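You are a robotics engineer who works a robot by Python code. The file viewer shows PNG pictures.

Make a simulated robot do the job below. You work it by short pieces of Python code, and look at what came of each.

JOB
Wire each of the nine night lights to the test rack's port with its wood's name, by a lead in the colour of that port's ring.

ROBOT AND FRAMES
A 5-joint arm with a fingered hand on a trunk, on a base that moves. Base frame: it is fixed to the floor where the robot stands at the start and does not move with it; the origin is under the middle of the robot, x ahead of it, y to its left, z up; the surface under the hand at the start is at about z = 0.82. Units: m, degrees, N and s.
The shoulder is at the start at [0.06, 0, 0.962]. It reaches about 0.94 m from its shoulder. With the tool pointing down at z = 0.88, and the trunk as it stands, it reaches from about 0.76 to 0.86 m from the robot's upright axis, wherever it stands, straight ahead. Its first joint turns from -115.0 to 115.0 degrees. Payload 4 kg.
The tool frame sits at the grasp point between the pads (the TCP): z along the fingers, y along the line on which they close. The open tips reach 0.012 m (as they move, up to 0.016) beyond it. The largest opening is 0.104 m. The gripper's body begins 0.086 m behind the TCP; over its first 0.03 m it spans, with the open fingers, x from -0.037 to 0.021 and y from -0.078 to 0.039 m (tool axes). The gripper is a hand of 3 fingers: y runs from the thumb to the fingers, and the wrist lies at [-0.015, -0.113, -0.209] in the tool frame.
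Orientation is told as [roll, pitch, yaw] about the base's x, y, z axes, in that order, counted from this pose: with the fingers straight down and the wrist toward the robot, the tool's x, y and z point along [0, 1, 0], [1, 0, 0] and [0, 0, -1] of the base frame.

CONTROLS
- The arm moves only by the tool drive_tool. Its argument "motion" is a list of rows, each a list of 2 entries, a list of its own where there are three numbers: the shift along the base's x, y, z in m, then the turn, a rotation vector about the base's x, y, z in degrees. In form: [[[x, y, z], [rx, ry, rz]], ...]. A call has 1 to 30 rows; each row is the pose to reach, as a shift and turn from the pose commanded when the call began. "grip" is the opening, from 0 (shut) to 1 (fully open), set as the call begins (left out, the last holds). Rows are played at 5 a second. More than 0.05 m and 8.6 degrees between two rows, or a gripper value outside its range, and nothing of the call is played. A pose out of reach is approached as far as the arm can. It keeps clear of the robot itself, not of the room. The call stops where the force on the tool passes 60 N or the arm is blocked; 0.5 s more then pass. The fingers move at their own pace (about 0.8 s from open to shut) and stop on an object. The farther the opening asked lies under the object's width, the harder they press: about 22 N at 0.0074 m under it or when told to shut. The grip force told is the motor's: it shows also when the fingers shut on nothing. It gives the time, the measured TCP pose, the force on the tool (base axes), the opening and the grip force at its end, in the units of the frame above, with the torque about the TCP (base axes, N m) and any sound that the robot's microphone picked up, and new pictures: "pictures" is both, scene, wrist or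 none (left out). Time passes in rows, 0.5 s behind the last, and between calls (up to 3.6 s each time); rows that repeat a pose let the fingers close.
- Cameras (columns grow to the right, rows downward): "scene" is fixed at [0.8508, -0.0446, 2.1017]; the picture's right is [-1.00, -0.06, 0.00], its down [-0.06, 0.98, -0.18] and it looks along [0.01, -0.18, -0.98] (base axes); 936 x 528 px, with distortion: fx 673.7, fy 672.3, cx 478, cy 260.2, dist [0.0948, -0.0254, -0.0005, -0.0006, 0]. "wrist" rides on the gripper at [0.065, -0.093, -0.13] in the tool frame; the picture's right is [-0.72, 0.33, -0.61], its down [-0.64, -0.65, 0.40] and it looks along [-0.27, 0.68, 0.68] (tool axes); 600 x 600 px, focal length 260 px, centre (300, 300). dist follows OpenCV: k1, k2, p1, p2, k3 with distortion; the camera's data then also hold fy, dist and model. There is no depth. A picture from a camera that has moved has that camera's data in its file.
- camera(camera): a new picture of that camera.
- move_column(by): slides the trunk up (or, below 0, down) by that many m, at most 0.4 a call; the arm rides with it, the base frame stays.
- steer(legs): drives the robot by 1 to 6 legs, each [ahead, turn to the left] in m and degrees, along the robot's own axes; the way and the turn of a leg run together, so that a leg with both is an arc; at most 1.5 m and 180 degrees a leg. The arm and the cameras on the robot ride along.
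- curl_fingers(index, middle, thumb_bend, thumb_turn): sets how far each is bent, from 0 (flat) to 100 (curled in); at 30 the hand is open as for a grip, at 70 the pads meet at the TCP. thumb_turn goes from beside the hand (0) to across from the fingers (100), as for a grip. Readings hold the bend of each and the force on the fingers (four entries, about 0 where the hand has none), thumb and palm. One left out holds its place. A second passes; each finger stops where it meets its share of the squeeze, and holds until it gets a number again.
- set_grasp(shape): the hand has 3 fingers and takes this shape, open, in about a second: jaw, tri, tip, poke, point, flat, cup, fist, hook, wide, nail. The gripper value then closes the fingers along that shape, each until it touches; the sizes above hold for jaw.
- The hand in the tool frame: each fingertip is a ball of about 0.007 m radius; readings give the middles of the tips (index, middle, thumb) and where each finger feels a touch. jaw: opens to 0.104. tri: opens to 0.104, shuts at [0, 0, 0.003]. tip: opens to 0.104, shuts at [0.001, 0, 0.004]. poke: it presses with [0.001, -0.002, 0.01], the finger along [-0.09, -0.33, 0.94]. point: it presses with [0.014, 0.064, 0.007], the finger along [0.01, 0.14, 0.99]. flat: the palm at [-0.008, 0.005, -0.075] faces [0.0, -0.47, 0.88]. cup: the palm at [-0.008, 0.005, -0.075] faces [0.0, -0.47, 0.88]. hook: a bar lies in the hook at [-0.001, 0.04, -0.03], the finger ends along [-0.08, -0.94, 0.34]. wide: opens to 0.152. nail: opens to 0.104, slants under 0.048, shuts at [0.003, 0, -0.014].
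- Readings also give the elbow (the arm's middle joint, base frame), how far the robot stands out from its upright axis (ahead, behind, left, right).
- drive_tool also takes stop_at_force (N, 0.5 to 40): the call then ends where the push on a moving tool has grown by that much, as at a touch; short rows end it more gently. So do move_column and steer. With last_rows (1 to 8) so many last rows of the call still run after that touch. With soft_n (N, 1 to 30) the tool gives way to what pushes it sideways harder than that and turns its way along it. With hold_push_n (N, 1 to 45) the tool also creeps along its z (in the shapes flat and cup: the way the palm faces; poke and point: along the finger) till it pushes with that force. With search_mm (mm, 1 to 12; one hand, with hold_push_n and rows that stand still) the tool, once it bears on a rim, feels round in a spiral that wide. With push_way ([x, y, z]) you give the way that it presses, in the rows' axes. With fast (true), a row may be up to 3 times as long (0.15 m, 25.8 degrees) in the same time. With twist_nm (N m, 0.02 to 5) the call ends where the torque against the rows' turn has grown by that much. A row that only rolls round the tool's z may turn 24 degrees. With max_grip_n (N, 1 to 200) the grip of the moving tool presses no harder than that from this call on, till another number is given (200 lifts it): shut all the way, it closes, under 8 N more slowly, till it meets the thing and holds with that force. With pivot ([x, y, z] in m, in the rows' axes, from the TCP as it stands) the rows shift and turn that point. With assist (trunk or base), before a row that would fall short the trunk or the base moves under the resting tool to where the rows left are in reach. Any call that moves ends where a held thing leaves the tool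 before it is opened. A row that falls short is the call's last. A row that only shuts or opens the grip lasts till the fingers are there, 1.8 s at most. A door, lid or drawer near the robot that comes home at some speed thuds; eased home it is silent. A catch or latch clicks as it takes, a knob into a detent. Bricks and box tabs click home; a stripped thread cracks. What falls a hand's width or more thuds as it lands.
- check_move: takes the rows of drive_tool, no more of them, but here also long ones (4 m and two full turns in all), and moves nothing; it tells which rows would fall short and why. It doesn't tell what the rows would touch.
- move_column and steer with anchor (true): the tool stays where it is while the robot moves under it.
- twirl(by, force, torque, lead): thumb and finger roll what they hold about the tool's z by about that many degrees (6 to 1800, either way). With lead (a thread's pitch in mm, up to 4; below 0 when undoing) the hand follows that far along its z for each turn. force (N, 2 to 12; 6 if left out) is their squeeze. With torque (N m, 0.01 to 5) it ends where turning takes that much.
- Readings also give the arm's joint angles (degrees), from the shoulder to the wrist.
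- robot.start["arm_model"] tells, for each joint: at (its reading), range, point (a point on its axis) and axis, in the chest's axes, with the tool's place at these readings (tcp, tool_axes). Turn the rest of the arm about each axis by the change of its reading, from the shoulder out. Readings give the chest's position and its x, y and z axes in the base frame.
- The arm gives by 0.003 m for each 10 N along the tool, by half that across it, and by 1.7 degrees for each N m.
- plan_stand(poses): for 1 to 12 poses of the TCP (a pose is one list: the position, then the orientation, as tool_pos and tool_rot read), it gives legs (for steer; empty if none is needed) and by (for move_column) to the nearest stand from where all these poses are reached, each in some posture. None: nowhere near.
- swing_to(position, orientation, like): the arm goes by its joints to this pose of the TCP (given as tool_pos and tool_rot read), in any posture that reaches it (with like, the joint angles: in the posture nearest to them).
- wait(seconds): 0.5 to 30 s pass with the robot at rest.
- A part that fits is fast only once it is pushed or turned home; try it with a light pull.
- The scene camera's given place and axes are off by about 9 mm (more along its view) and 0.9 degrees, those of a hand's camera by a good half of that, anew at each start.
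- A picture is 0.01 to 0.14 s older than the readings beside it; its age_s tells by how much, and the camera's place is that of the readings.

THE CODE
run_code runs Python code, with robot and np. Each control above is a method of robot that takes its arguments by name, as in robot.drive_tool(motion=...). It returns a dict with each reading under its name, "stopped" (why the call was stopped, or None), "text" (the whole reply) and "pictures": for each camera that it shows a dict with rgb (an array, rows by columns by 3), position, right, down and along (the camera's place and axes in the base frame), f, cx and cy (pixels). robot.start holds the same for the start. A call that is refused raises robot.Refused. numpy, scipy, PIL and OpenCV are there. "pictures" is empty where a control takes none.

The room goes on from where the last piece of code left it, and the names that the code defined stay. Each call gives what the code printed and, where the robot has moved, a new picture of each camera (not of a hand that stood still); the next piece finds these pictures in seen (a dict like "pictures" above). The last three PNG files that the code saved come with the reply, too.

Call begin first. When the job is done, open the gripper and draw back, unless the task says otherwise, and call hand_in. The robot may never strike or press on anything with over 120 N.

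Request:
begin()

```text
The code runs in /workdir/runs/start0.
t: 0.0
tool_pos: [0.3062, -0.5737, 1.0197]
tool_rot: [0.3, 0.0, -68.5]
ft_force: [0.2, 0.1, 0.3]
ft_torque: [-0.02, -0.03, -0.01]
width: 0.1036
grip_force: 0.1
shape: jaw
bend: [30.0, 30.0, 30.0, 97.0]
finger forces: [0.0, 0.1, 0.0, 0.1, 0.0, 0.1]
fingertips: [[0.006, 0.0583, 0.0032], [-0.0107, 0.0588, 0.0036], [0.0004, -0.0592, 0.0024]]
joint angles: [68.2, 20.7, 0.0, 81.3, 0.0, 40.9, 0.5]
elbow: [0.1172, -0.1444, 1.2671]
trunk travel left (down, up): [-0.475, 0.515]
robot x, y, heading: [-0.0027, -0.0012, -0.0]
stands out: [0.343, 0.286, 0.326, 0.651]
chest position: [-0.0002, -0.0, 0.9612]
chest axes: [[1.0, 0.0, 0.0], [0.0, 1.0, 0.0001], [0.0, -0.0001, 1.0]]
at 0 s; pictures: scene, wrist
```

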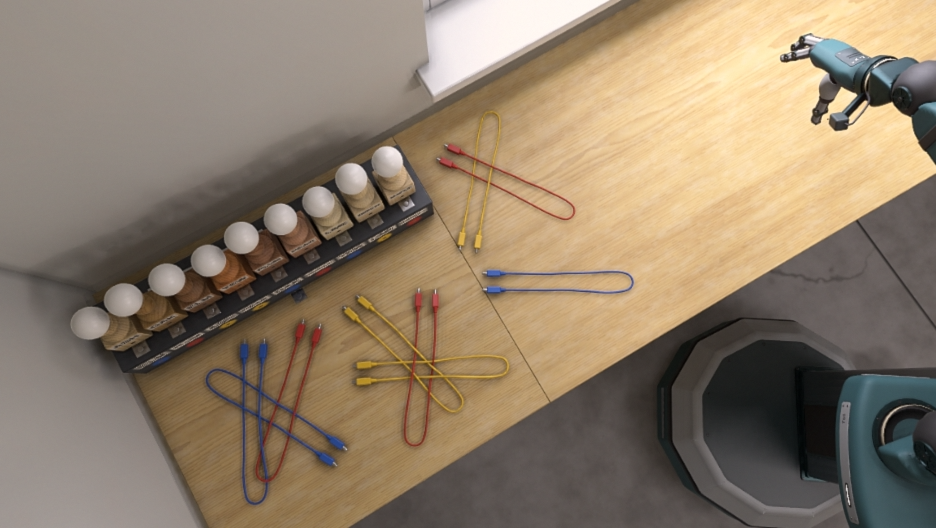

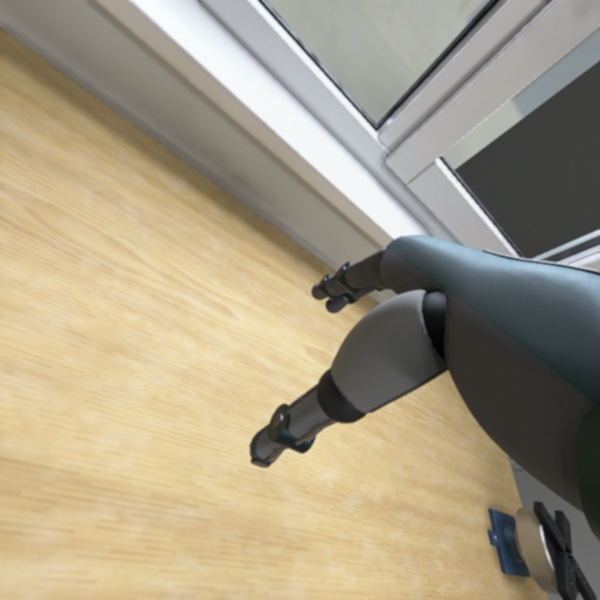

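```python
import json, numpy as np
from PIL import Image
print(robot.start.keys())
for k,v in robot.start.items():
    if k not in('pictures','text'): print(k, v)
p=robot.start['pictures']
for c in p:
    print(c,{k:v for k,v in p[c].items() if k!='rgb'})
im=Image.fromarray(p['scene']['rgb'])
im.crop((60,120,460,400)).resize((1600,1120),Image.LANCZOS).save('a.png')
im.crop((180,90,660,520)).resize((1440,1290),Image.LANCZOS).save('b.png')
```

```text
dict_keys(['stopped', 'text', 't', 'tool_pos', 'tool_rot', 'ft_force', 'ft_torque', 'width', 'grip_force', 'shape', 'bend', 'finger forces', 'fingertips', 'joint angles', 'elbow', 'trunk travel left (down, up)', 'robot x, y, heading', 'stands out', 'chest position', 'chest axes', 'pictures', 'arm_model'])
stopped None
t 0.0
tool_pos [0.3062, -0.5737, 1.0197]
tool_rot [0.3, 0.0, -68.5]
ft_force [0.2, 0.1, 0.3]
ft_torque [-0.02, -0.03, -0.01]
width 0.1036
grip_force 0.1
shape jaw
bend [30.0, 30.0, 30.0, 97.0]
finger forces [0.0, 0.1, 0.0, 0.1, 0.0, 0.1]
fingertips [[0.006, 0.0583, 0.0032], [-0.0107, 0.0588, 0.0036], [0.0004, -0.0592, 0.0024]]
joint angles [68.2, 20.7, 0.0, 81.3, 0.0, 40.9, 0.5]
elbow [0.1172, -0.1444, 1.2671]
trunk travel left (down, up) [-0.475, 0.515]
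robot x, y, heading [-0.0027, -0.0012, -0.0]
stands out [0.343, 0.286, 0.326, 0.651]
chest position [-0.0002, -0.0, 0.9612]
chest axes [[1.0, 0.0, 0.0], [0.0, 1.0, 0.0001], [0.0, -0.0001, 1.0]]
arm_model {'at': [68.16, 20.75, 0.0, 81.31, 0.0, 40.94, 0.48], 'range': [[-112.0, 112.0], [-18.0, 155.0], [0.0, 0.0], [2.0, 147.0], [0.0, 0.0], [-115.0, 115.0], [-172.0, 172.0]], 'point': [[0.06, 0.0001, -0.0999], [0.06, 0.0001, 0.0001], [0.0734, -0.0334, 0.0953], [0.1177, -0.144, 0.3042], [0.1619, -0.2542, 0.3171], [0.2496, -0.4731, 0.2667], [0.2653, -0.5122, 0.2108]], 'axis': [[0.0, -0.0001, -1.0], [0.9282, 0.372, 0.0], [0.0, 0.0, 0.0], [0.9282, 0.372, 0.0], [0.0, 0.0, 0.0], [0.9282, 0.372, 0.0], [0.2239, -0.5588, -0.7985]], 'slides': [False, False, False, False, False, False, False], 'tcp': [0.3062, -0.5729, 0.0576], 'tool_axes': [[0.9307, 0.3657, 0.0051], [0.3657, -0.9307, 0.0002], [0.0048, 0.0017, -1.0]]}
scene {'position': array([ 0.8508, -0.0446,  2.1017]), 'right': array([-0.9982, -0.0598,  0.    ]), 'down': array([-0.0589,  0.9822, -0.1786]), 'along': array([ 0.0107, -0.1783, -0.9839]), 'f': 673.7, 'cx': 478.0, 'cy': 260.2, 'fy': 672.3, 'dist': array([ 0.0948, -0.0254, -0.0005, -0.0006,  0.    ]), 'model': 'radial', 'age_s': 0.093}
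wrist {'position': array([ 0.332 , -0.4618,  1.1488]), 'right': array([-0.5538, -0.567 ,  0.6098]), 'down': array([-0.8326,  0.3745, -0.4079]), 'along': array([ 0.0029, -0.7336, -0.6796]), 'f': 260.1, 'cx': 300.0, 'cy': 300.0, 'age_s': 0.111}
at 0 s; pictures: a.png, b.png
```

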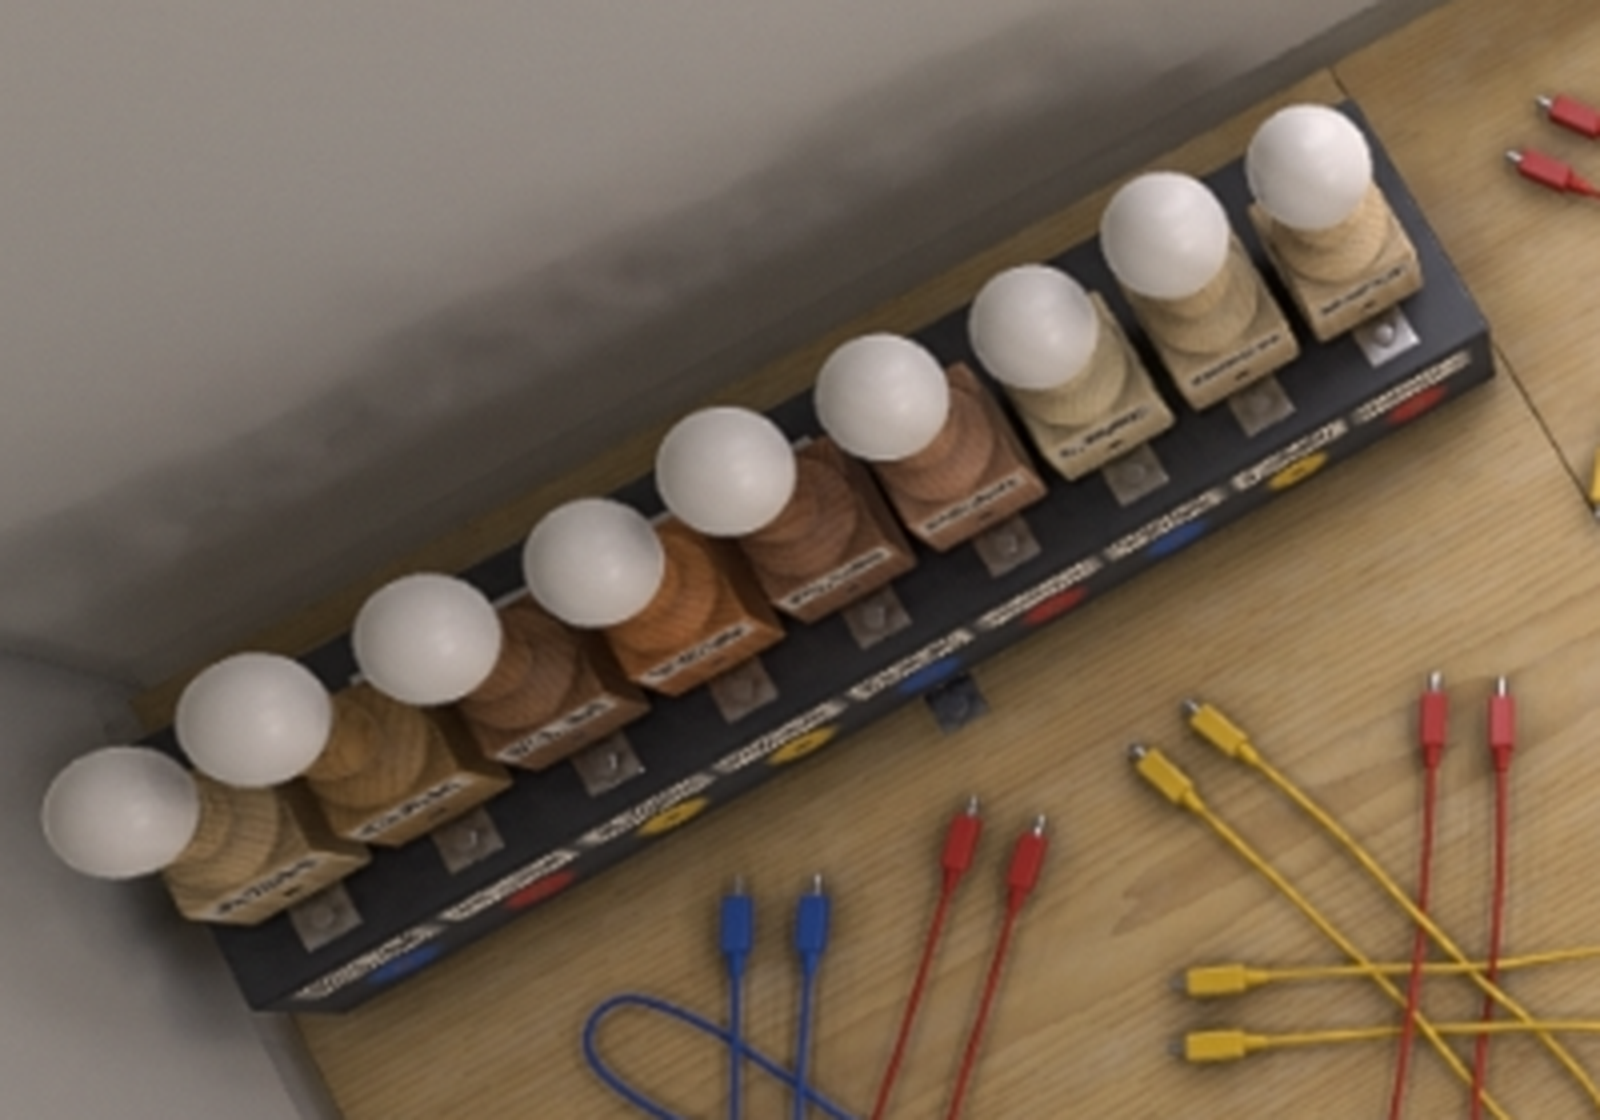

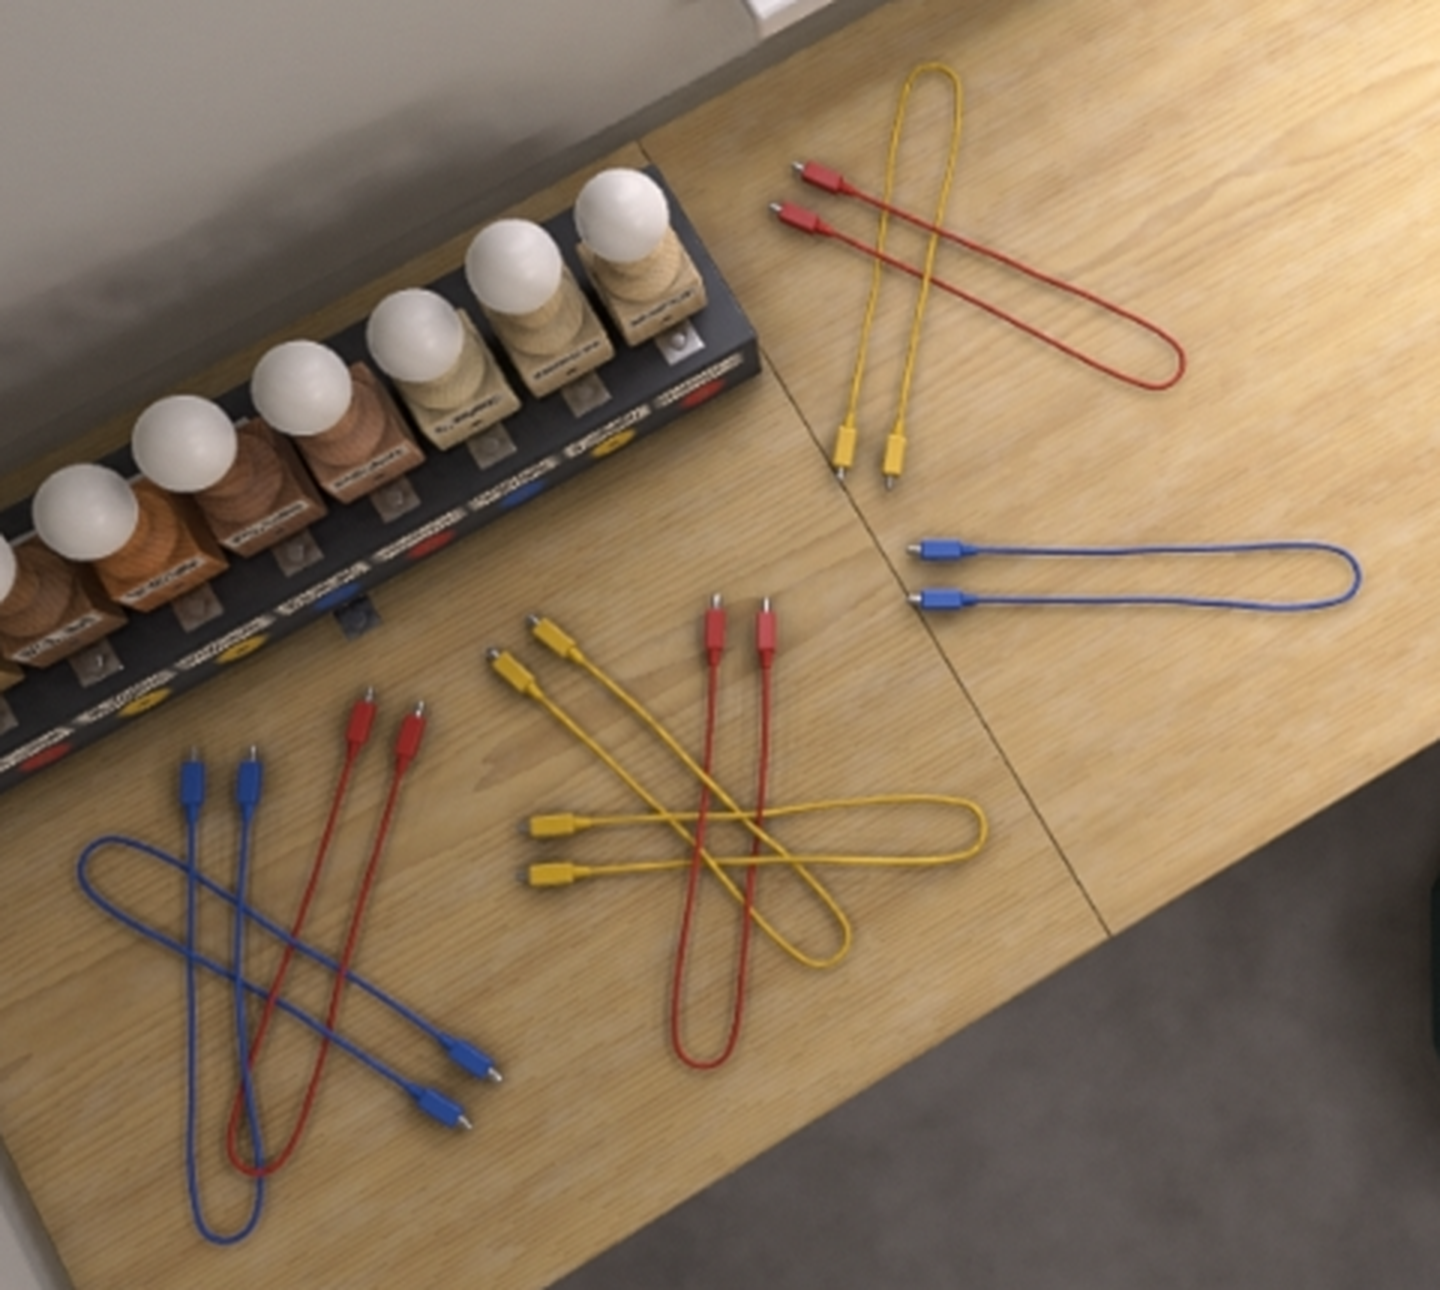

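```python
import cv2
from scipy.spatial.transform import Rotation as Rot
np.set_printoptions(precision=4,suppress=True,linewidth=160)
def Kof(c): return np.array([[c['f'],0,c['cx']],[0,c.get('fy',c['f']),c['cy']],[0,0,1.]])
def Rof(c): return np.array([c['right'],c['down'],c['along']])
def ray(c,uv):
    uv=np.array(uv,float).reshape(-1,1,2)
    n=cv2.undistortPoints(uv,Kof(c),np.array(c.get('dist',np.zeros(5)),float)).reshape(-1,2)
    d=np.c_[n,np.ones(len(n))]@Rof(c)
    return d/np.linalg.norm(d,axis=1)[:,None]
def onz(c,uv,z):
    d=ray(c,uv); o=np.array(c['position'])
    return o+d*((z-o[2])/d[:,2])[:,None]
def proj(c,P):
    P=np.array(P,float).reshape(-1,3)
    Q=(P-c['position'])@Rof(c).T
    uv,_=cv2.projectPoints(Q,np.zeros(3),np.zeros(3),Kof(c),np.array(c.get('dist',np.zeros(5)),float))
    return uv.reshape(-1,2)
S0=p['scene']
pts={'front1':(352,527),'front2':(551,401),'front3':(935,175),'back1':(394,137),'back2':(93,294),'back3':(630,2),'left1':(208,527),'left2':(133,375),'rackFR':(433,214),'rackFL':(146,373)}
for k,v in pts.items(): print(k,onz(S0,v,0.82))
print('base',onz(S0,[(657,420),(740,318)],0.2))
```

```text
front1 [[1.0591 0.2184 0.82  ]]
front2 [[ 0.7137 -0.0195  0.82  ]]
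front3 [[ 0.0039 -0.494   0.82  ]]
back1 [[ 1.0465 -0.5161  0.82  ]]
back2 [[ 1.5774 -0.1697  0.82  ]]
back3 [[ 0.5871 -0.8309  0.82  ]]
left1 [[1.3103 0.2292 0.82  ]]
left2 [[ 1.4824 -0.0252  0.82  ]]
rackFR [[ 0.9581 -0.3635  0.82  ]]
rackFL [[ 1.4601 -0.0298  0.82  ]]
base [[ 0.3585  0.024   0.2   ]
 [ 0.1324 -0.2689  0.2   ]]
at 0 s; pictures: none, as the robot has not moved
```

```python
lib = r'''
import numpy as np, cv2, time
from PIL import Image, ImageDraw
from scipy.spatial.transform import Rotation as Rot
from scipy.optimize import least_squares
TH0=np.radians(-56.0)
def Rz(a): return Rot.from_euler('z',a,degrees=True).as_matrix()
def Ry(a): return Rot.from_euler('y',a,degrees=True).as_matrix()
def Rx(a): return Rot.from_euler('x',a,degrees=True).as_matrix()
BW=Rz(-56.0)      # W -> base
def toW(p): return np.array(p,float)@BW
def toB(p): return np.array(p,float)@BW.T
R0=np.array([[0,1,0],[1,0,0],[0,0,-1.]]).T
def rpy2R(r): return Rot.from_euler('xyz',r,degrees=True).as_matrix()@R0
def R2rpy(R): return Rot.from_matrix(R@R0.T).as_euler('xyz',degrees=True)
AM=robot.start['arm_model']
JI=[0,1,3,5,6]
def fk_chest(q7,pts=False):
    R=np.eye(3); t=np.zeros(3); out=[]
    for i in JI:
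        a=np.array(AM['axis'][i]); a=a/np.linalg.norm(a); P=np.array(AM['point'][i])
        out.append(R@P+t)
        Ri=Rot.from_rotvec(a*np.radians(q7[i]-AM['at'][i])).as_matrix()
        t=t+R@(P-Ri@P); R=R@Ri
    T=np.array(AM['tool_axes']).T
    U,_,Vt=np.linalg.svd(T); T=U@Vt
    if pts: return R@np.array(AM['tcp'])+t, R@T, np.array(out)
    return R@np.array(AM['tcp'])+t, R@T
'''
open('/workdir/lib0.py','w').write(lib)
exec(lib)
print(rpy2R(robot.start['tool_rot']).T)
for q in ([0,0,0,0,0,0,0],[0,90,0,2,0,0,0],[0,90,0,20,0,0,0]):
    a,b,c=fk_chest(q,True); print(q,a,'\n',b.T,'\n',c)
for k,v in pts.items(): print(k,toW(onz(S0,v,0.82)))
# stands
for phi in (0,30,45,60):
    Rw=Ry(-phi)@np.array([[-1,0,0],[0,1,0],[0,0,-1.]]).T
    pose=list(toB([0.81,0.9,0.85]))+list(R2rpy(BW@Rw))
    try:
        r=robot.plan_stand(poses=[[float(x) for x in pose]]); print(phi,Rw[:,2],r['text'])
    except Exception as e: print(phi,e)
```

```text
[[ 0.9304  0.3665  0.0052]
 [ 0.3665 -0.9304  0.    ]
 [ 0.0049  0.0019 -1.    ]]
[0, 0, 0, 0, 0, 0, 0] [0.0953 0.0152 0.9294] 
 [[-0.0001  1.     -0.0001]
 [-0.7987 -0.      0.6017]
 [ 0.6017  0.0001  0.7987]] 
 [[ 0.06    0.0001 -0.0999]
 [ 0.06    0.0001  0.0001]
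 [ 0.0975  0.0001  0.3395]
 [ 0.0601  0.0001  0.694 ]
 [ 0.0601  0.0001  0.764 ]]
[0, 90, 0, 2, 0, 0, 0] [ 0.9891  0.0152 -0.0558] 
 [[ 0.      1.      0.    ]
 [ 0.6292 -0.      0.7772]
 [ 0.7772  0.     -0.6292]] 
 [[ 0.06    0.0001 -0.0999]
 [ 0.06    0.0001  0.0001]
 [ 0.3994  0.0001 -0.0373]
 [ 0.755   0.0001 -0.0124]
 [ 0.825   0.0001 -0.0148]]
[0, 90, 0, 20, 0, 0, 0] [ 0.9545  0.0152 -0.2371] 
 [[ 0.0001  1.      0.    ]
 [ 0.8386 -0.0001  0.5447]
 [ 0.5447 -0.     -0.8386]] 
 [[ 0.06    0.0001 -0.0999]
 [ 0.06    0.0001  0.0001]
 [ 0.3994  0.0001 -0.0373]
 [ 0.7453  0.0001 -0.1235]
 [ 0.8111  0.0001 -0.1474]]
front1 [[0.4112 1.0002 0.82  ]]
front2 [[0.4152 0.5807 0.82  ]]
front3 [[ 0.4117 -0.273   0.82  ]]
back1 [[1.0131 0.579  0.82  ]]
back2 [[1.0227 1.2128 0.82  ]]
back3 [[1.0172 0.0221 0.82  ]]
left1 [[0.5427 1.2145 0.82  ]]
left2 [[0.8498 1.2149 0.82  ]]
rackFR [[0.8371 0.5911 0.82  ]]
rackFL [[0.8412 1.1938 0.82  ]]
0 [ 0.  0. -1.] legs: None
by: None
30 [ 0.5    0.    -0.866] legs: None
by: None
45 [ 0.7071  0.     -0.7071] legs: None
by: None
60 [ 0.866  0.    -0.5  ] legs: None
by: None
at 0 s; pictures: scene, wrist
```

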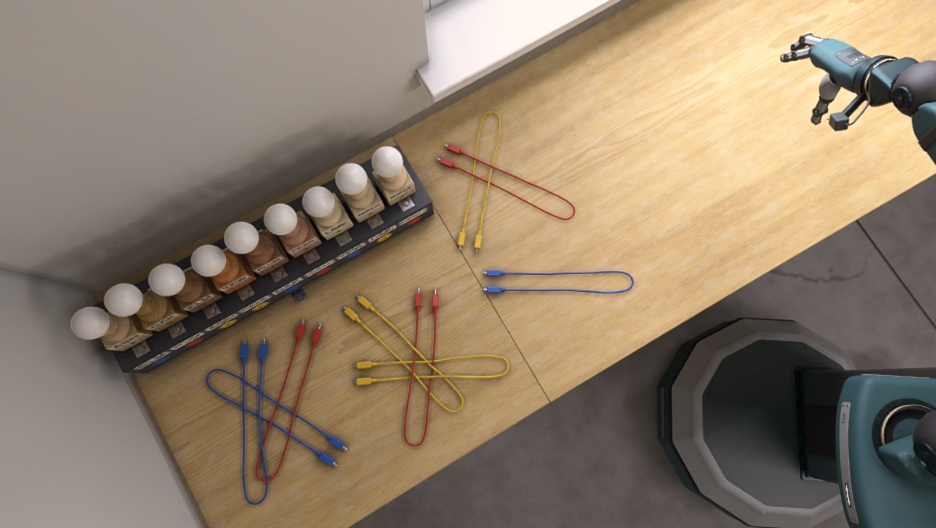

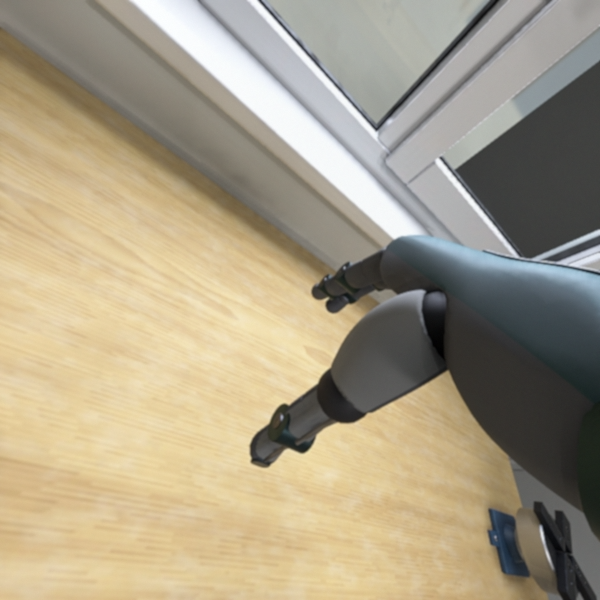

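```python
lib1 = r'''
class St: pass
st=St(); st.r=robot.start
def upd(r):
    if 'tool_pos' in r: st.r=r
    return r
def chest(r=None):
    r=r or st.r
    C=np.array(r['chest axes']).T; U,_,Vt=np.linalg.svd(C)
    return toW(r['chest position']), BW.T@(U@Vt)
def tcp(r=None):
    r=r or st.r
    return toW(r['tool_pos']), BW.T@rpy2R(r['tool_rot'])
def q5(r=None):
    r=r or st.r
    return np.array(r['joint angles'])[JI]
def q7(q):
    o=np.zeros(7); o[JI]=q; return o
LO=np.array([-112,-18,2,-115,-172.]); HI=np.array([112,155,147,115,172.])
def fk(q,ch=None,pts=False):
    cp,cR=ch or chest()
    a,b,c=fk_chest(q7(q),True)
    if pts: return cp+cR@a, cR@b, cp+c@cR.T
    return cp+cR@a, cR@b
def ik(p,R,q0=None,ch=None,w=0.1):
    q0=q5() if q0 is None else np.array(q0,float)
    ch=ch or chest()
    def f(q):
        a,b=fk(q,ch); return np.r_[a-p, w*Rot.from_matrix(b@R.T).as_rotvec()]
    s=least_squares(f,np.clip(q0,LO+.01,HI-.01),bounds=(LO,HI),xtol=1e-10,ftol=1e-12,gtol=1e-12)
    e=f(s.x); return s.x,np.linalg.norm(e[:3]),np.degrees(np.linalg.norm(e[3:])/w)
def rows_for(poses,p0,Rr0):
    return [[[float(x) for x in toB(p-p0)],[float(x) for x in toB(np.degrees(Rot.from_matrix(R@Rr0.T).as_rotvec()))]] for p,R in poses]
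def brief(r=None):
    r=r or st.r; p,R=tcp(r); cp,cR=chest(r)
    print('t',r['t'],'stop',r['stopped'],'| p',p.round(4),'q',q5(r),'F',toW(r['ft_force']).round(1),'w',r['width'],'g',r['grip_force'],'| chest',cp.round(4),round(np.degrees(np.arctan2(cR[1,0],cR[0,0])),2), ('SOUND '+str(r['sound'])) if 'sound' in r else '')
def jpath(qa,qb,dp=0.04,dr=7.0,ch=None):
    ch=ch or chest(); n=1
    while True:
        P=[fk(qa+(qb-qa)*k/n,ch) for k in range(n+1)]
        m=max(max(np.linalg.norm(P[k+1][0]-P[k][0])/dp, np.degrees(Rot.from_matrix(P[k+1][1]@P[k][1].T).magnitude())/dr) for k in range(n))
        if m<=1: return P
        n=int(np.ceil(n*m))
def play(P,**kw):
    # P[0] is the pose now
    i=0
    while i<len(P)-1:
        seg=P[i+1:i+31]
        r=upd(robot.drive_tool(motion=rows_for(seg,*P[i]),**kw))
        if r['stopped']: print('STOPPED',r['stopped']); return r
        i+=len(seg)
    return r
def goq(qb,dp=0.04,dr=7.0,**kw):
    return play(jpath(q5(),np.array(qb,float),dp,dr),**kw)
def camW(c):
    d=dict(c)
    for k in('position','right','down','along'): d[k]=toW(c[k])
    return d
def snap(name='wrist'):
    r=robot.camera(camera=name); c=camW(r['pictures'][name]); c['r']={k:v for k,v in st.r.items() if k!='pictures'}; return c
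def crop(c,box,s,fn):
    im=Image.fromarray(c['rgb']).crop(box); im=im.resize((int(im.width*s),int(im.height*s)),Image.BICUBIC); im.save(fn); return im
CAMP=np.array([0.065,-0.093,-0.13]); CAMA=np.array([-0.27,0.68,0.68])
'''
open('/workdir/lib1.py','w').write(lib1); exec(lib1)
brief()
for q in ([0,20.7,81.3,40.9,0],[-30,20.7,81.3,40.9,0],[-30,30,100,-10,90],[-30,30,100,-10,-90],[-30,30,100,20,-90],[-30,30,100,20,90]):
    a,b=fk(q); print(q,a,'cam',a+b@CAMP,b@CAMA)
```

```text
t 0.0 stop None | p [ 0.6468 -0.067   1.0197] q [68.2 20.7 81.3 40.9  0.5] F [0.  0.2 0.3] w 0.1036 g 0.1 | chest [-0.0001 -0.0002  0.9612] 56.0 
[0, 20.7, 81.3, 40.9, 0] [0.3695 0.575  1.0194] cam [0.2635 0.534  1.1492] [ 0.6048  0.4138 -0.6788]
[-30, 20.7, 81.3, 40.9, 0] [0.0618 0.6727 1.0194] cam [-0.0095  0.5842  1.1492] [ 0.3169  0.6607 -0.6788]
[-30, 30, 100, -10, 90] [0.0477 0.7595 0.9326] cam [0.0443 0.6536 1.0688] [ 0.1816  0.6788 -0.7099]
[-30, 30, 100, -10, -90] [0.1169 0.7396 0.9064] cam [0.101  0.5694 0.93  ] [-0.0665  0.9668 -0.2422]
[-30, 30, 100, 20, -90] [0.1105 0.6481 0.8258] cam [0.0971 0.5125 0.9317] [-0.0839  0.7177 -0.6897]
[-30, 30, 100, 20, 90] [0.0421 0.6791 0.8409] cam [0.0444 0.6553 1.0118] [ 0.1504  0.2325 -0.9597]
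at 0 s; pictures: none, as the robot has not moved
```

```python
goq([-16,20.7,81.3,40.9,0]); brief()
q=[-16,25,115,-10,-90]; print(fk(q))
goq(q); brief(); print(fk(q5())[0])
```

```text
t 5.2 stop None | p [0.2109 0.6464 1.021 ] q [-16.1  20.7  81.2  41.1  -0.1] F [0.  0.2 0.6] w 0.1036 g 0.0 | chest [-0.0002  0.      0.9612] 56.0 
(array([0.2536, 0.6139, 0.8425]), array([[-0.1987, -0.617 ,  0.7615],
       [-0.6114,  0.6853,  0.3957],
       [-0.766 , -0.3869, -0.5133]]))
t 8.2 stop None | p [0.2543 0.6127 0.8432] q [-15.9  25.1 115.1 -10.2 -90. ] F [-0.9  0.3  0.6] w 0.1036 g 0.1 | chest [-0.0003 -0.0001  0.9612] 56.0 
[0.2544 0.6131 0.8414]
at 8 s; pictures: scene, wrist
```

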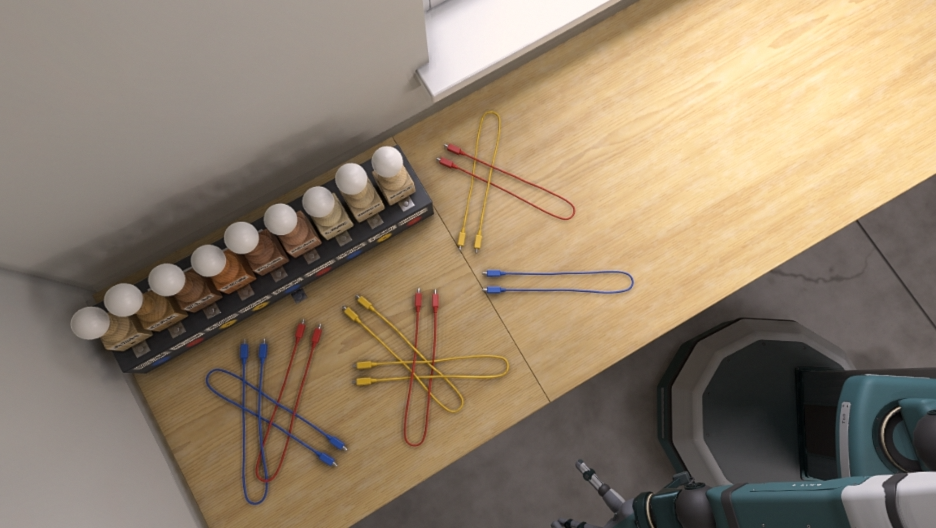

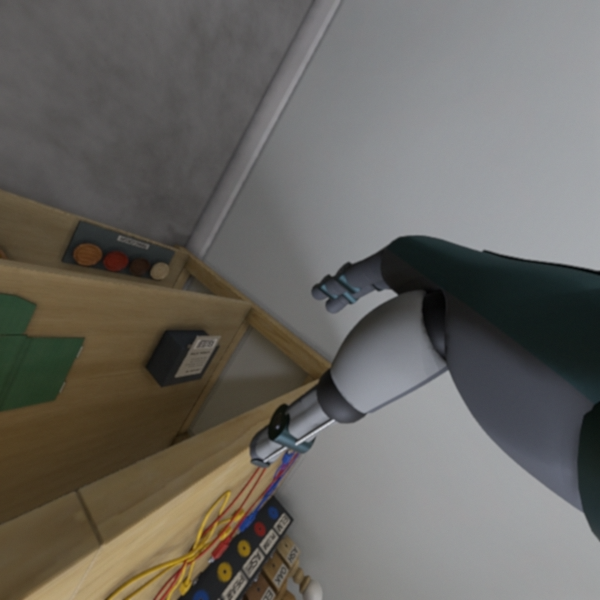

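```python
A1=snap()
q=[-12,25,115,20,-90]; print(fk(q))
goq(q); brief(); A2=snap()
def upright(c,fn,s=1.6,yaw=None,pitch=None,f=None,size=(1000,1000)):
    # re-render to a level virtual camera
    al=c['along'] if yaw is None else Rz(yaw)@Ry(pitch)@np.array([1,0,0.])
    rt=np.cross(al,[0,0,1]); rt/=np.linalg.norm(rt); dn=np.cross(al,rt)
    v=dict(position=c['position'],right=rt,down=dn,along=al,f=f or c['f']*s,cx=size[0]/2,cy=size[1]/2)
    H=Kof(v)@Rof(v)@np.linalg.inv(Rof(c))@np.linalg.inv(Kof(c))
    v['rgb']=cv2.warpPerspective(c['rgb'],H,size,flags=cv2.INTER_CUBIC)
    if fn: Image.fromarray(v['rgb']).save(fn)
    return v
V1=upright(A1,'a.png',yaw=50,pitch=30);V2=upright(A2,'b.png',yaw=50,pitch=50)
print(A1['position'],A2['position'])
```

```text
(array([0.2533, 0.5004, 0.7791]), array([[-0.3521, -0.6632,  0.6605],
       [-0.8712,  0.4901,  0.0277],
       [-0.3421, -0.5657, -0.7503]]))
t 9.7 stop None | p [0.2542 0.5013 0.7791] q [-12.   25.  115.   19.6 -90.1] F [ 0.5  0.7 -0.8] w 0.1036 g 0.1 | chest [-0.0002  0.      0.9612] 56.0 
[0.2003 0.4587 0.8968] [0.2065 0.3957 0.9064]
at 10 s; pictures: scene, wrist, a.png, b.png
```

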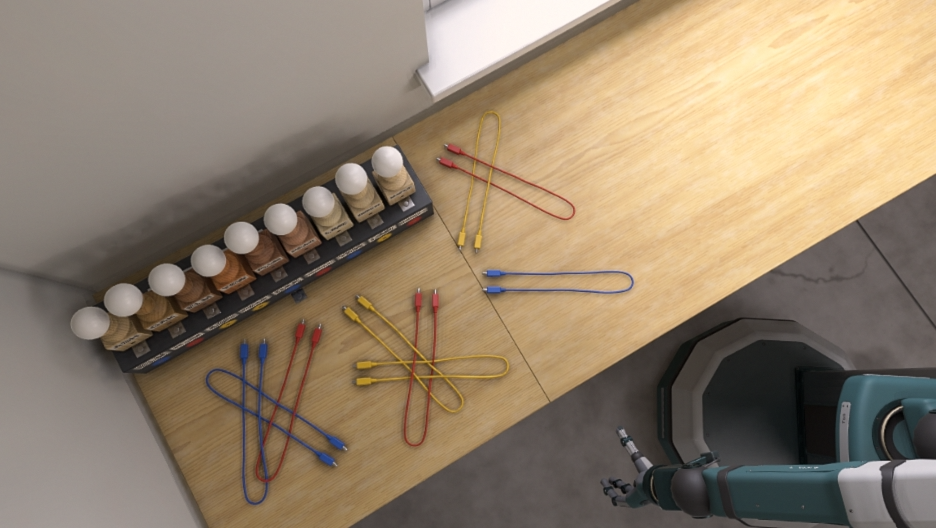

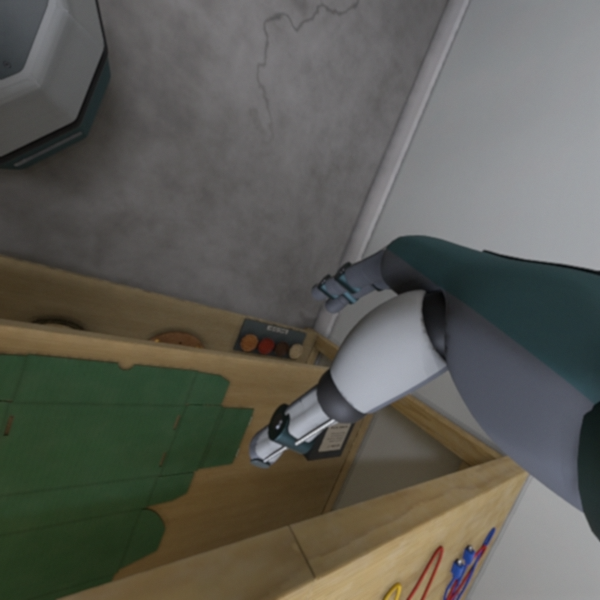

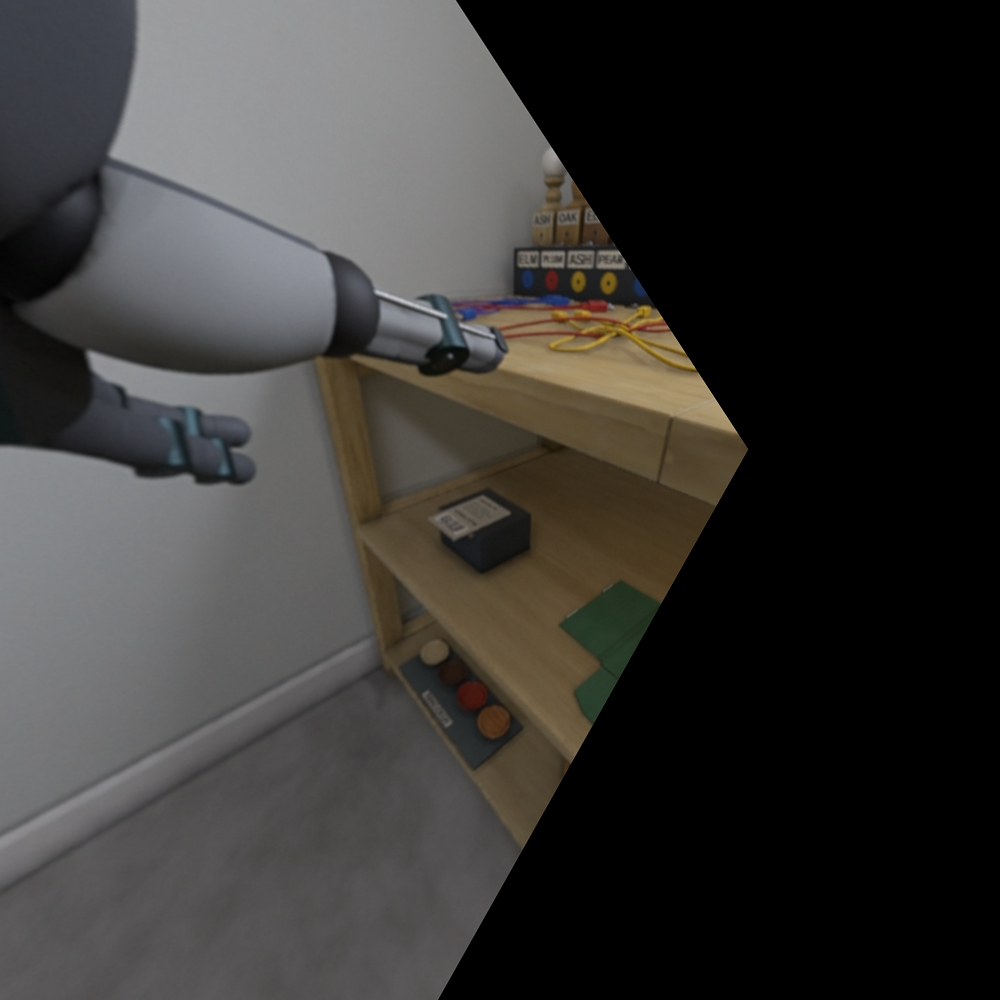

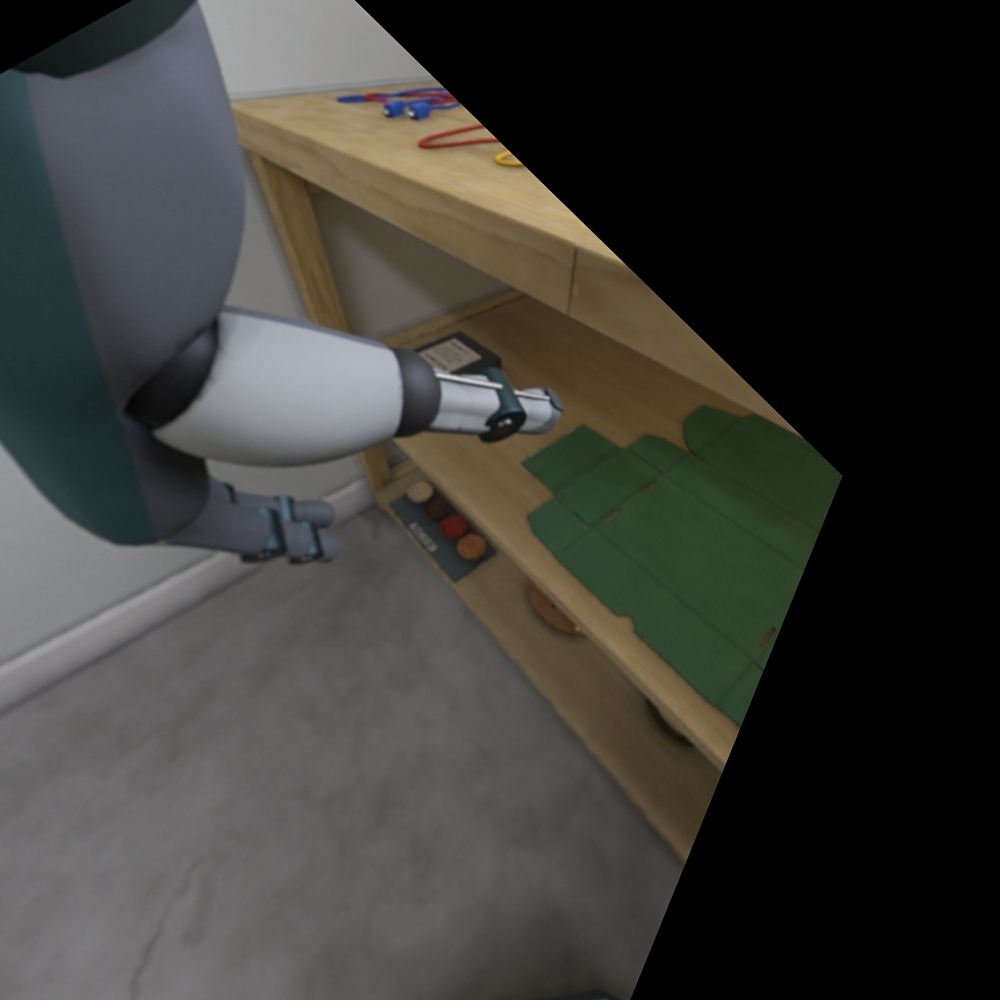

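```python
for z in (0.05,0.1,0.15): print(z,onz(V2,[(600,760),(450,590)],z)[:,0],onz(V1,[(480,790)],z)[:,0])
q=[-12,0,105,45,0]; print(fk(q,pts=True))
goq(q); brief()
goq([40,0,105,45,0]); brief()
def base(r=None):
    cp,cR=chest(r); return cp[0],cp[1],np.degrees(np.arctan2(cR[1,0],cR[0,0]))
r=upd(robot.steer(legs=[[0,34],[0.7,0]])); brief(); print(r['text'])
```

```text
0.05 [0.4189 0.4096] [0.4274]
0.1 [0.4065 0.3977] [0.414]
0.15 [0.3941 0.3859] [0.4006]
(array([0.1979, 0.4976, 1.0235]), array([[-0.9271,  0.3719, -0.0456],
       [ 0.3747,  0.9202, -0.1131],
       [-0.0001, -0.1219, -0.9925]]), array([[0.0332, 0.0498, 0.8613],
       [0.0332, 0.0498, 0.9613],
       [0.0473, 0.0846, 1.3007],
       [0.1792, 0.4111, 1.2449],
       [0.1923, 0.4436, 1.1843]]))
t 12.8 stop None | p [0.1969 0.4977 1.0238] q [-12.1   0.1 105.   44.9   0.4] F [-0.2 -0.5  0.1] w 0.1036 g 0.1 | chest [-0.0002  0.      0.9612] 56.0 
t 16.0 stop None | p [0.4869 0.1933 1.0233] q [ 40.1   0.  105.1  45.   -0.4] F [ 0.7 -0.4  0.6] w 0.1036 g 0.0 | chest [-0.0002 -0.0001  0.9612] 56.0 
t 21.5 stop None | p [0.3039 1.1296 1.0246] q [ 40.1   0.  105.1  45.   -0.4] F [-0.2  0.9 -0.5] w 0.1036 g 0.0 | chest [0.0044 0.7    0.962 ] 89.46 
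t: 21.5
tool_pos: [1.1064, 0.3797, 1.0246]
tool_rot: [-0.3, 6.9, -6.4]
ft_force: [0.6, 0.7, -0.5]
ft_torque: [0.02, -0.01, -0.03]
width: 0.1036
grip_force: 0.0
shape: jaw
bend: [30.0, 30.0, 30.0, 97.0]
finger forces: [0.1, 0.0, 0.0, 0.1, 0.0, 0.1]
fingertips: [[0.006, 0.0583, 0.0032], [-0.0107, 0.0588, 0.0036], [0.0004, -0.0592, 0.0024]]
joint angles: [40.1, 0.0, 0.0, 105.1, 0.0, 45.0, -0.4]
elbow: [0.6687, 0.4162, 1.3007]
trunk travel left (down, up): [-0.475, 0.515]
robot x, y, heading: [0.5845, 0.3906, 33.2]
stands out: [0.494, 0.286, 0.326, 0.362]
chest position: [0.5828, 0.3878, 0.962]
chest axes: [[0.8342, 0.5514, 0.0005], [-0.5514, 0.8342, 0.0], [-0.0004, -0.0003, 1.0]]
at 21 s; pictures: scene, wrist
```

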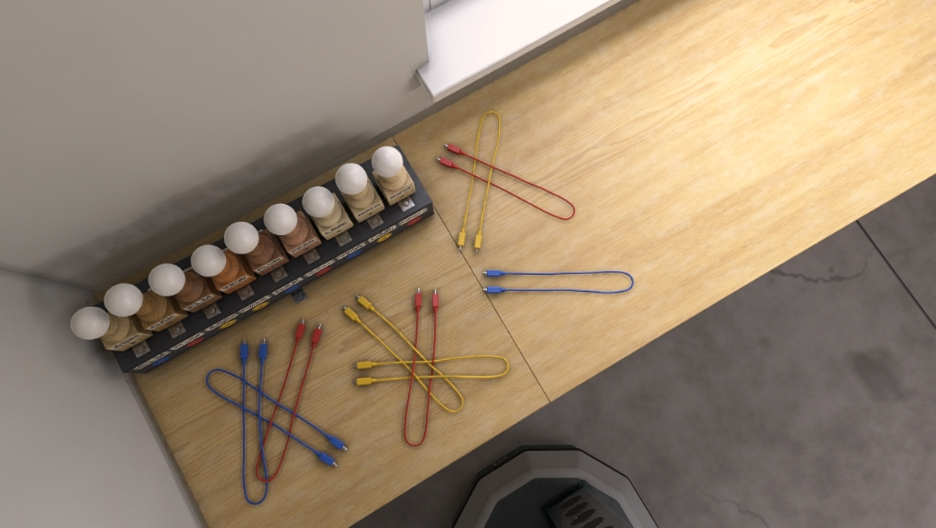

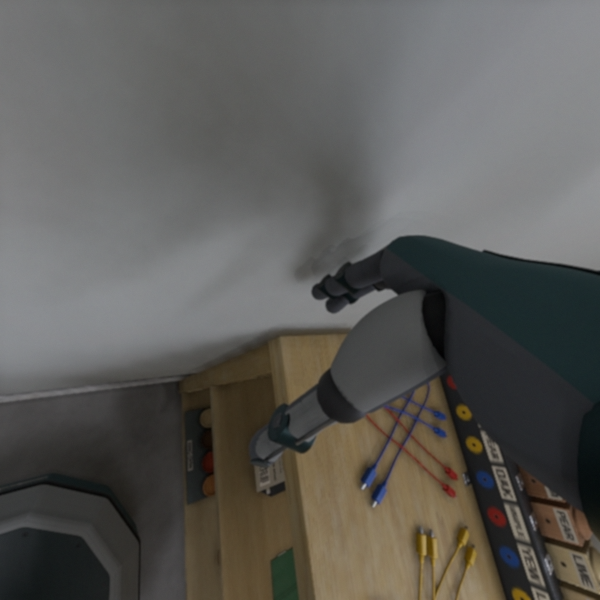

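```python
lib2=r'''
def base(r=None):
    cp,cR=chest(r); return cp[0],cp[1],np.degrees(np.arctan2(cR[1,0],cR[0,0]))
def mkch(x,y,h,z=None): return np.array([x,y,chest()[0][2] if z is None else z]),Rz(h)
# spheres of the hand (tool frame), without the finger tips
HS=[([0.065,-0.093,-0.13],0.026),([0.03,-0.10,-0.15],0.02),([-0.008,-0.02,-0.10],0.035),([-0.008,-0.055,-0.10],0.028),([-0.008,0.015,-0.085],0.026),([-0.012,-0.05,-0.13],0.04),([-0.015,-0.075,-0.16],0.046),([-0.015,-0.113,-0.209],0.055),([0,-0.045,-0.06],0.02),([-0.003,0.035,-0.05],0.022)]
HSP=np.array([h[0] for h in HS]); HSR=np.array([h[1] for h in HS])
BOX={'bench':([0.41,-2,0],[1.02,1.3,0.82]),'rack':([0.837,0.585,0.8],[1.0,1.2,0.895]),'lights':([0.875,0.6,0.8],[1.0,1.19,1.06]),'back':([0.975,-3,0],[2,3,3]),'side':([-3,1.21,0],[3,2,3])}
def clear(q,ch=None,tips=True):
    p,R,J=fk(q,ch,True)
    P=[p+HSP@R.T]; Rr=[HSR]
    for a,b,r in((J[1],J[2],0.07),(J[2],J[3],0.06)):
        P.append(a+(b-a)*np.linspace(0,1,8)[:,None]); Rr.append(np.full(8,r))
    if tips:
        T=np.array(st.r['fingertips']); P.append(p+T@R.T); Rr.append(np.full(3,0.008))
    P=np.vstack(P);Rr=np.concatenate(Rr); best=(9,None,None)
    for k,(lo,hi) in BOX.items():
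        d=np.linalg.norm(np.maximum(np.maximum(np.array(lo)-P,P-np.array(hi)),0),axis=1)-Rr
        i=d.argmin()
        if d[i]<best[0]: best=(round(float(d[i]),4),k,int(i))
    return best
def goq(qb,dp=0.04,dr=7.0,minc=0.015,**kw):
    qa=q5(); qb=np.array(qb,float); c0=clear(qa)[0]
    c=min(clear(qa+(qb-qa)*k/20) for k in range(1,21))
    if c[0]<min(minc,c0-0.001): raise Exception('clearance %s'%(c,))
    return play(jpath(qa,qb,dp,dr),**kw)
def simlegs(legs):
    x,y,h=base(); out=[]
    for a,t in legs:
        for k in range(20):
            hm=np.radians(h+t/40); x+=a/20*np.cos(hm); y+=a/20*np.sin(hm); h+=t/20; out.append((x,y,h))
    return out
def drive(legs,minc=0.03,**kw):
    o=simlegs(legs); q=q5()
    c=min(clear(q,mkch(*s)) for s in o)
    mx=max(s[0] for s in o); my=max(s[1] for s in o)
    if c[0]<minc or mx>XMAX or my>0.845: raise Exception('drive clearance %s %s %s'%(c,mx,my))
    r=upd(robot.steer(legs=[[float(a),float(t)] for a,t in legs],**kw))
    if r['stopped']: print('STOPPED',r['stopped'])
    return r
XMAX=0.062
def upright(c,fn,s=1.6,yaw=None,pitch=None,f=None,size=(1000,1000),at=None):
    al=c['along'] if yaw is None else Rz(yaw)@Ry(pitch)@np.array([1,0,0.])
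    if at is not None: al=np.array(at)-c['position']; al/=np.linalg.norm(al)
    rt=np.cross(al,[0,0,1]); rt/=np.linalg.norm(rt); dn=np.cross(al,rt)
    v=dict(position=c['position'],right=rt,down=dn,along=al,f=f or c['f']*s,cx=size[0]/2,cy=size[1]/2)
    H=Kof(v)@Rof(v)@np.linalg.inv(Rof(c))@np.linalg.inv(Kof(c))
    v['rgb']=cv2.warpPerspective(c['rgb'],H,size,flags=cv2.INTER_CUBIC)
    if fn: Image.fromarray(v['rgb']).save(fn)
    return v
'''
open('/workdir/lib2.py','w').write(lib2); exec(lib2)
print(clear(q5()))
drive([[0,-89.5],[0.04,0]],minc=0.0); brief()
for q in ([-10,35,100,-10,90],[-10,35,100,-20,90],[-10,35,100,-20,150],[-10,30,105,-20,120]):
    a,b=fk(q); print(q,a,'cam',a+b@CAMP,b@CAMA,clear(q))
```

```text
(0.0233, 'side', 26)
t 26.2 stop None | p [0.4835 0.4145 1.0249] q [ 40.2   0.  105.1  45.   -0.4] F [ 0.6 -0.   0.5] w 0.1036 g 0.1 | chest [0.043  0.7006 0.962 ] 1.19 
[-10, 35, 100, -10, 90] [0.7869 0.8731 0.8722] cam [0.6957 0.851  1.0171] [ 0.64   -0.01   -0.7668] (-0.0002, 'rack', 26)
[-10, 35, 100, -20, 90] [0.8047 0.8766 0.9091] cam [0.6903 0.85   1.0354] [ 0.7613  0.014  -0.6465] (-0.008, 'rack', 27)
[-10, 35, 100, -20, 150] [0.8202 0.8484 0.9299] cam [0.7014 0.7655 1.0237] [ 0.7109  0.3106 -0.6292] (-0.008, 'rack', 26)
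[-10, 30, 105, -20, 120] [0.7908 0.8614 0.9419] cam [0.6781 0.8025 1.0585] [ 0.7189  0.1615 -0.6744] (0.0109, 'rack', 27)
at 26 s; pictures: scene, wrist
```

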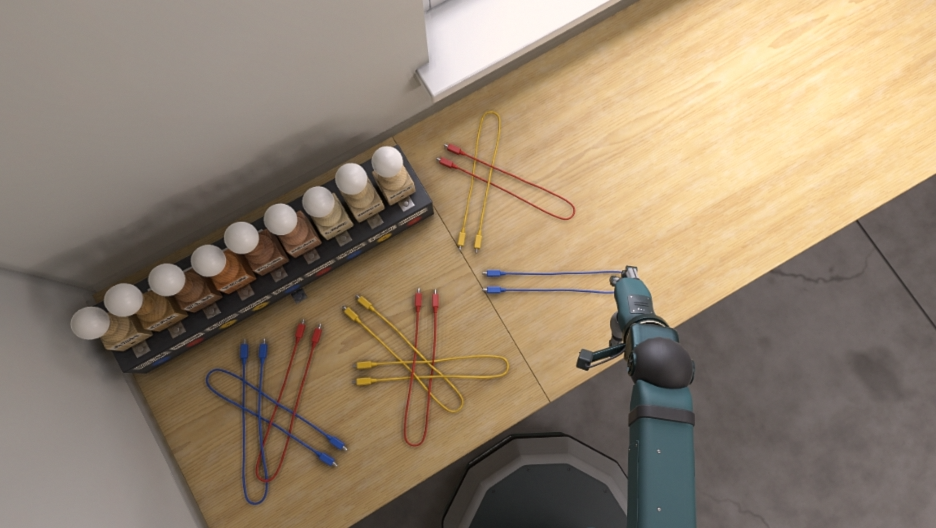

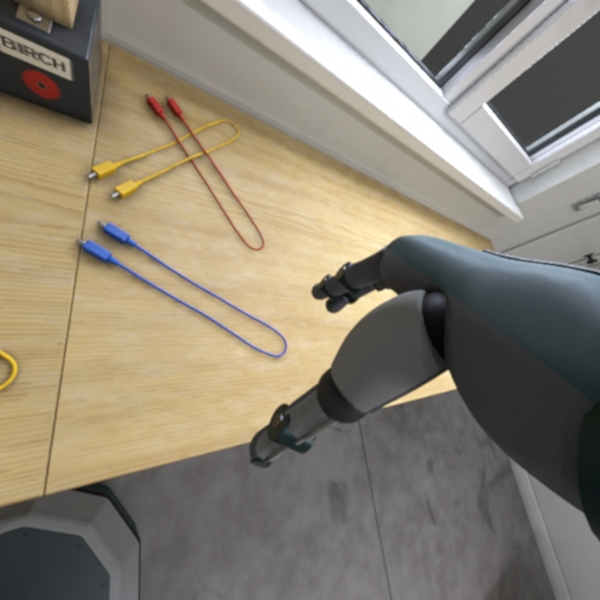

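```python
views=[]
for q in ([5,22,118,-15,45],[-12,24,115,-15,45],[-24,30,108,-15,45]):
    a,b=fk(q); print(q,a,'cam',a+b@CAMP,b@CAMA,clear(q))
    goq(q); views.append(snap())
for v,fn,y in zip(views,'abc',(0.72,0.9,1.08)):
    upright(v,fn+'.png',yaw=0,pitch=25,f=800,size=(1400,900))
```

```text
[5, 22, 118, -15, 45] [0.7072 0.6973 0.869 ] cam [0.6073 0.7473 1.0005] [ 0.7048 -0.3332 -0.6245] (0.0323, 'bench', 28)
[-12, 24, 115, -15, 45] [0.7011 0.8776 0.8705] cam [0.5889 0.8957 1.0003] [ 0.7814 -0.1102 -0.6123] (0.033, 'bench', 28)
[-24, 30, 108, -15, 45] [0.6845 1.0132 0.8588] cam [0.5689 1.0066 0.9867] [ 0.7969  0.0591 -0.5994] (0.0205, 'bench', 28)
at 32 s; pictures: scene, wrist, a.png, b.png, c.png
```

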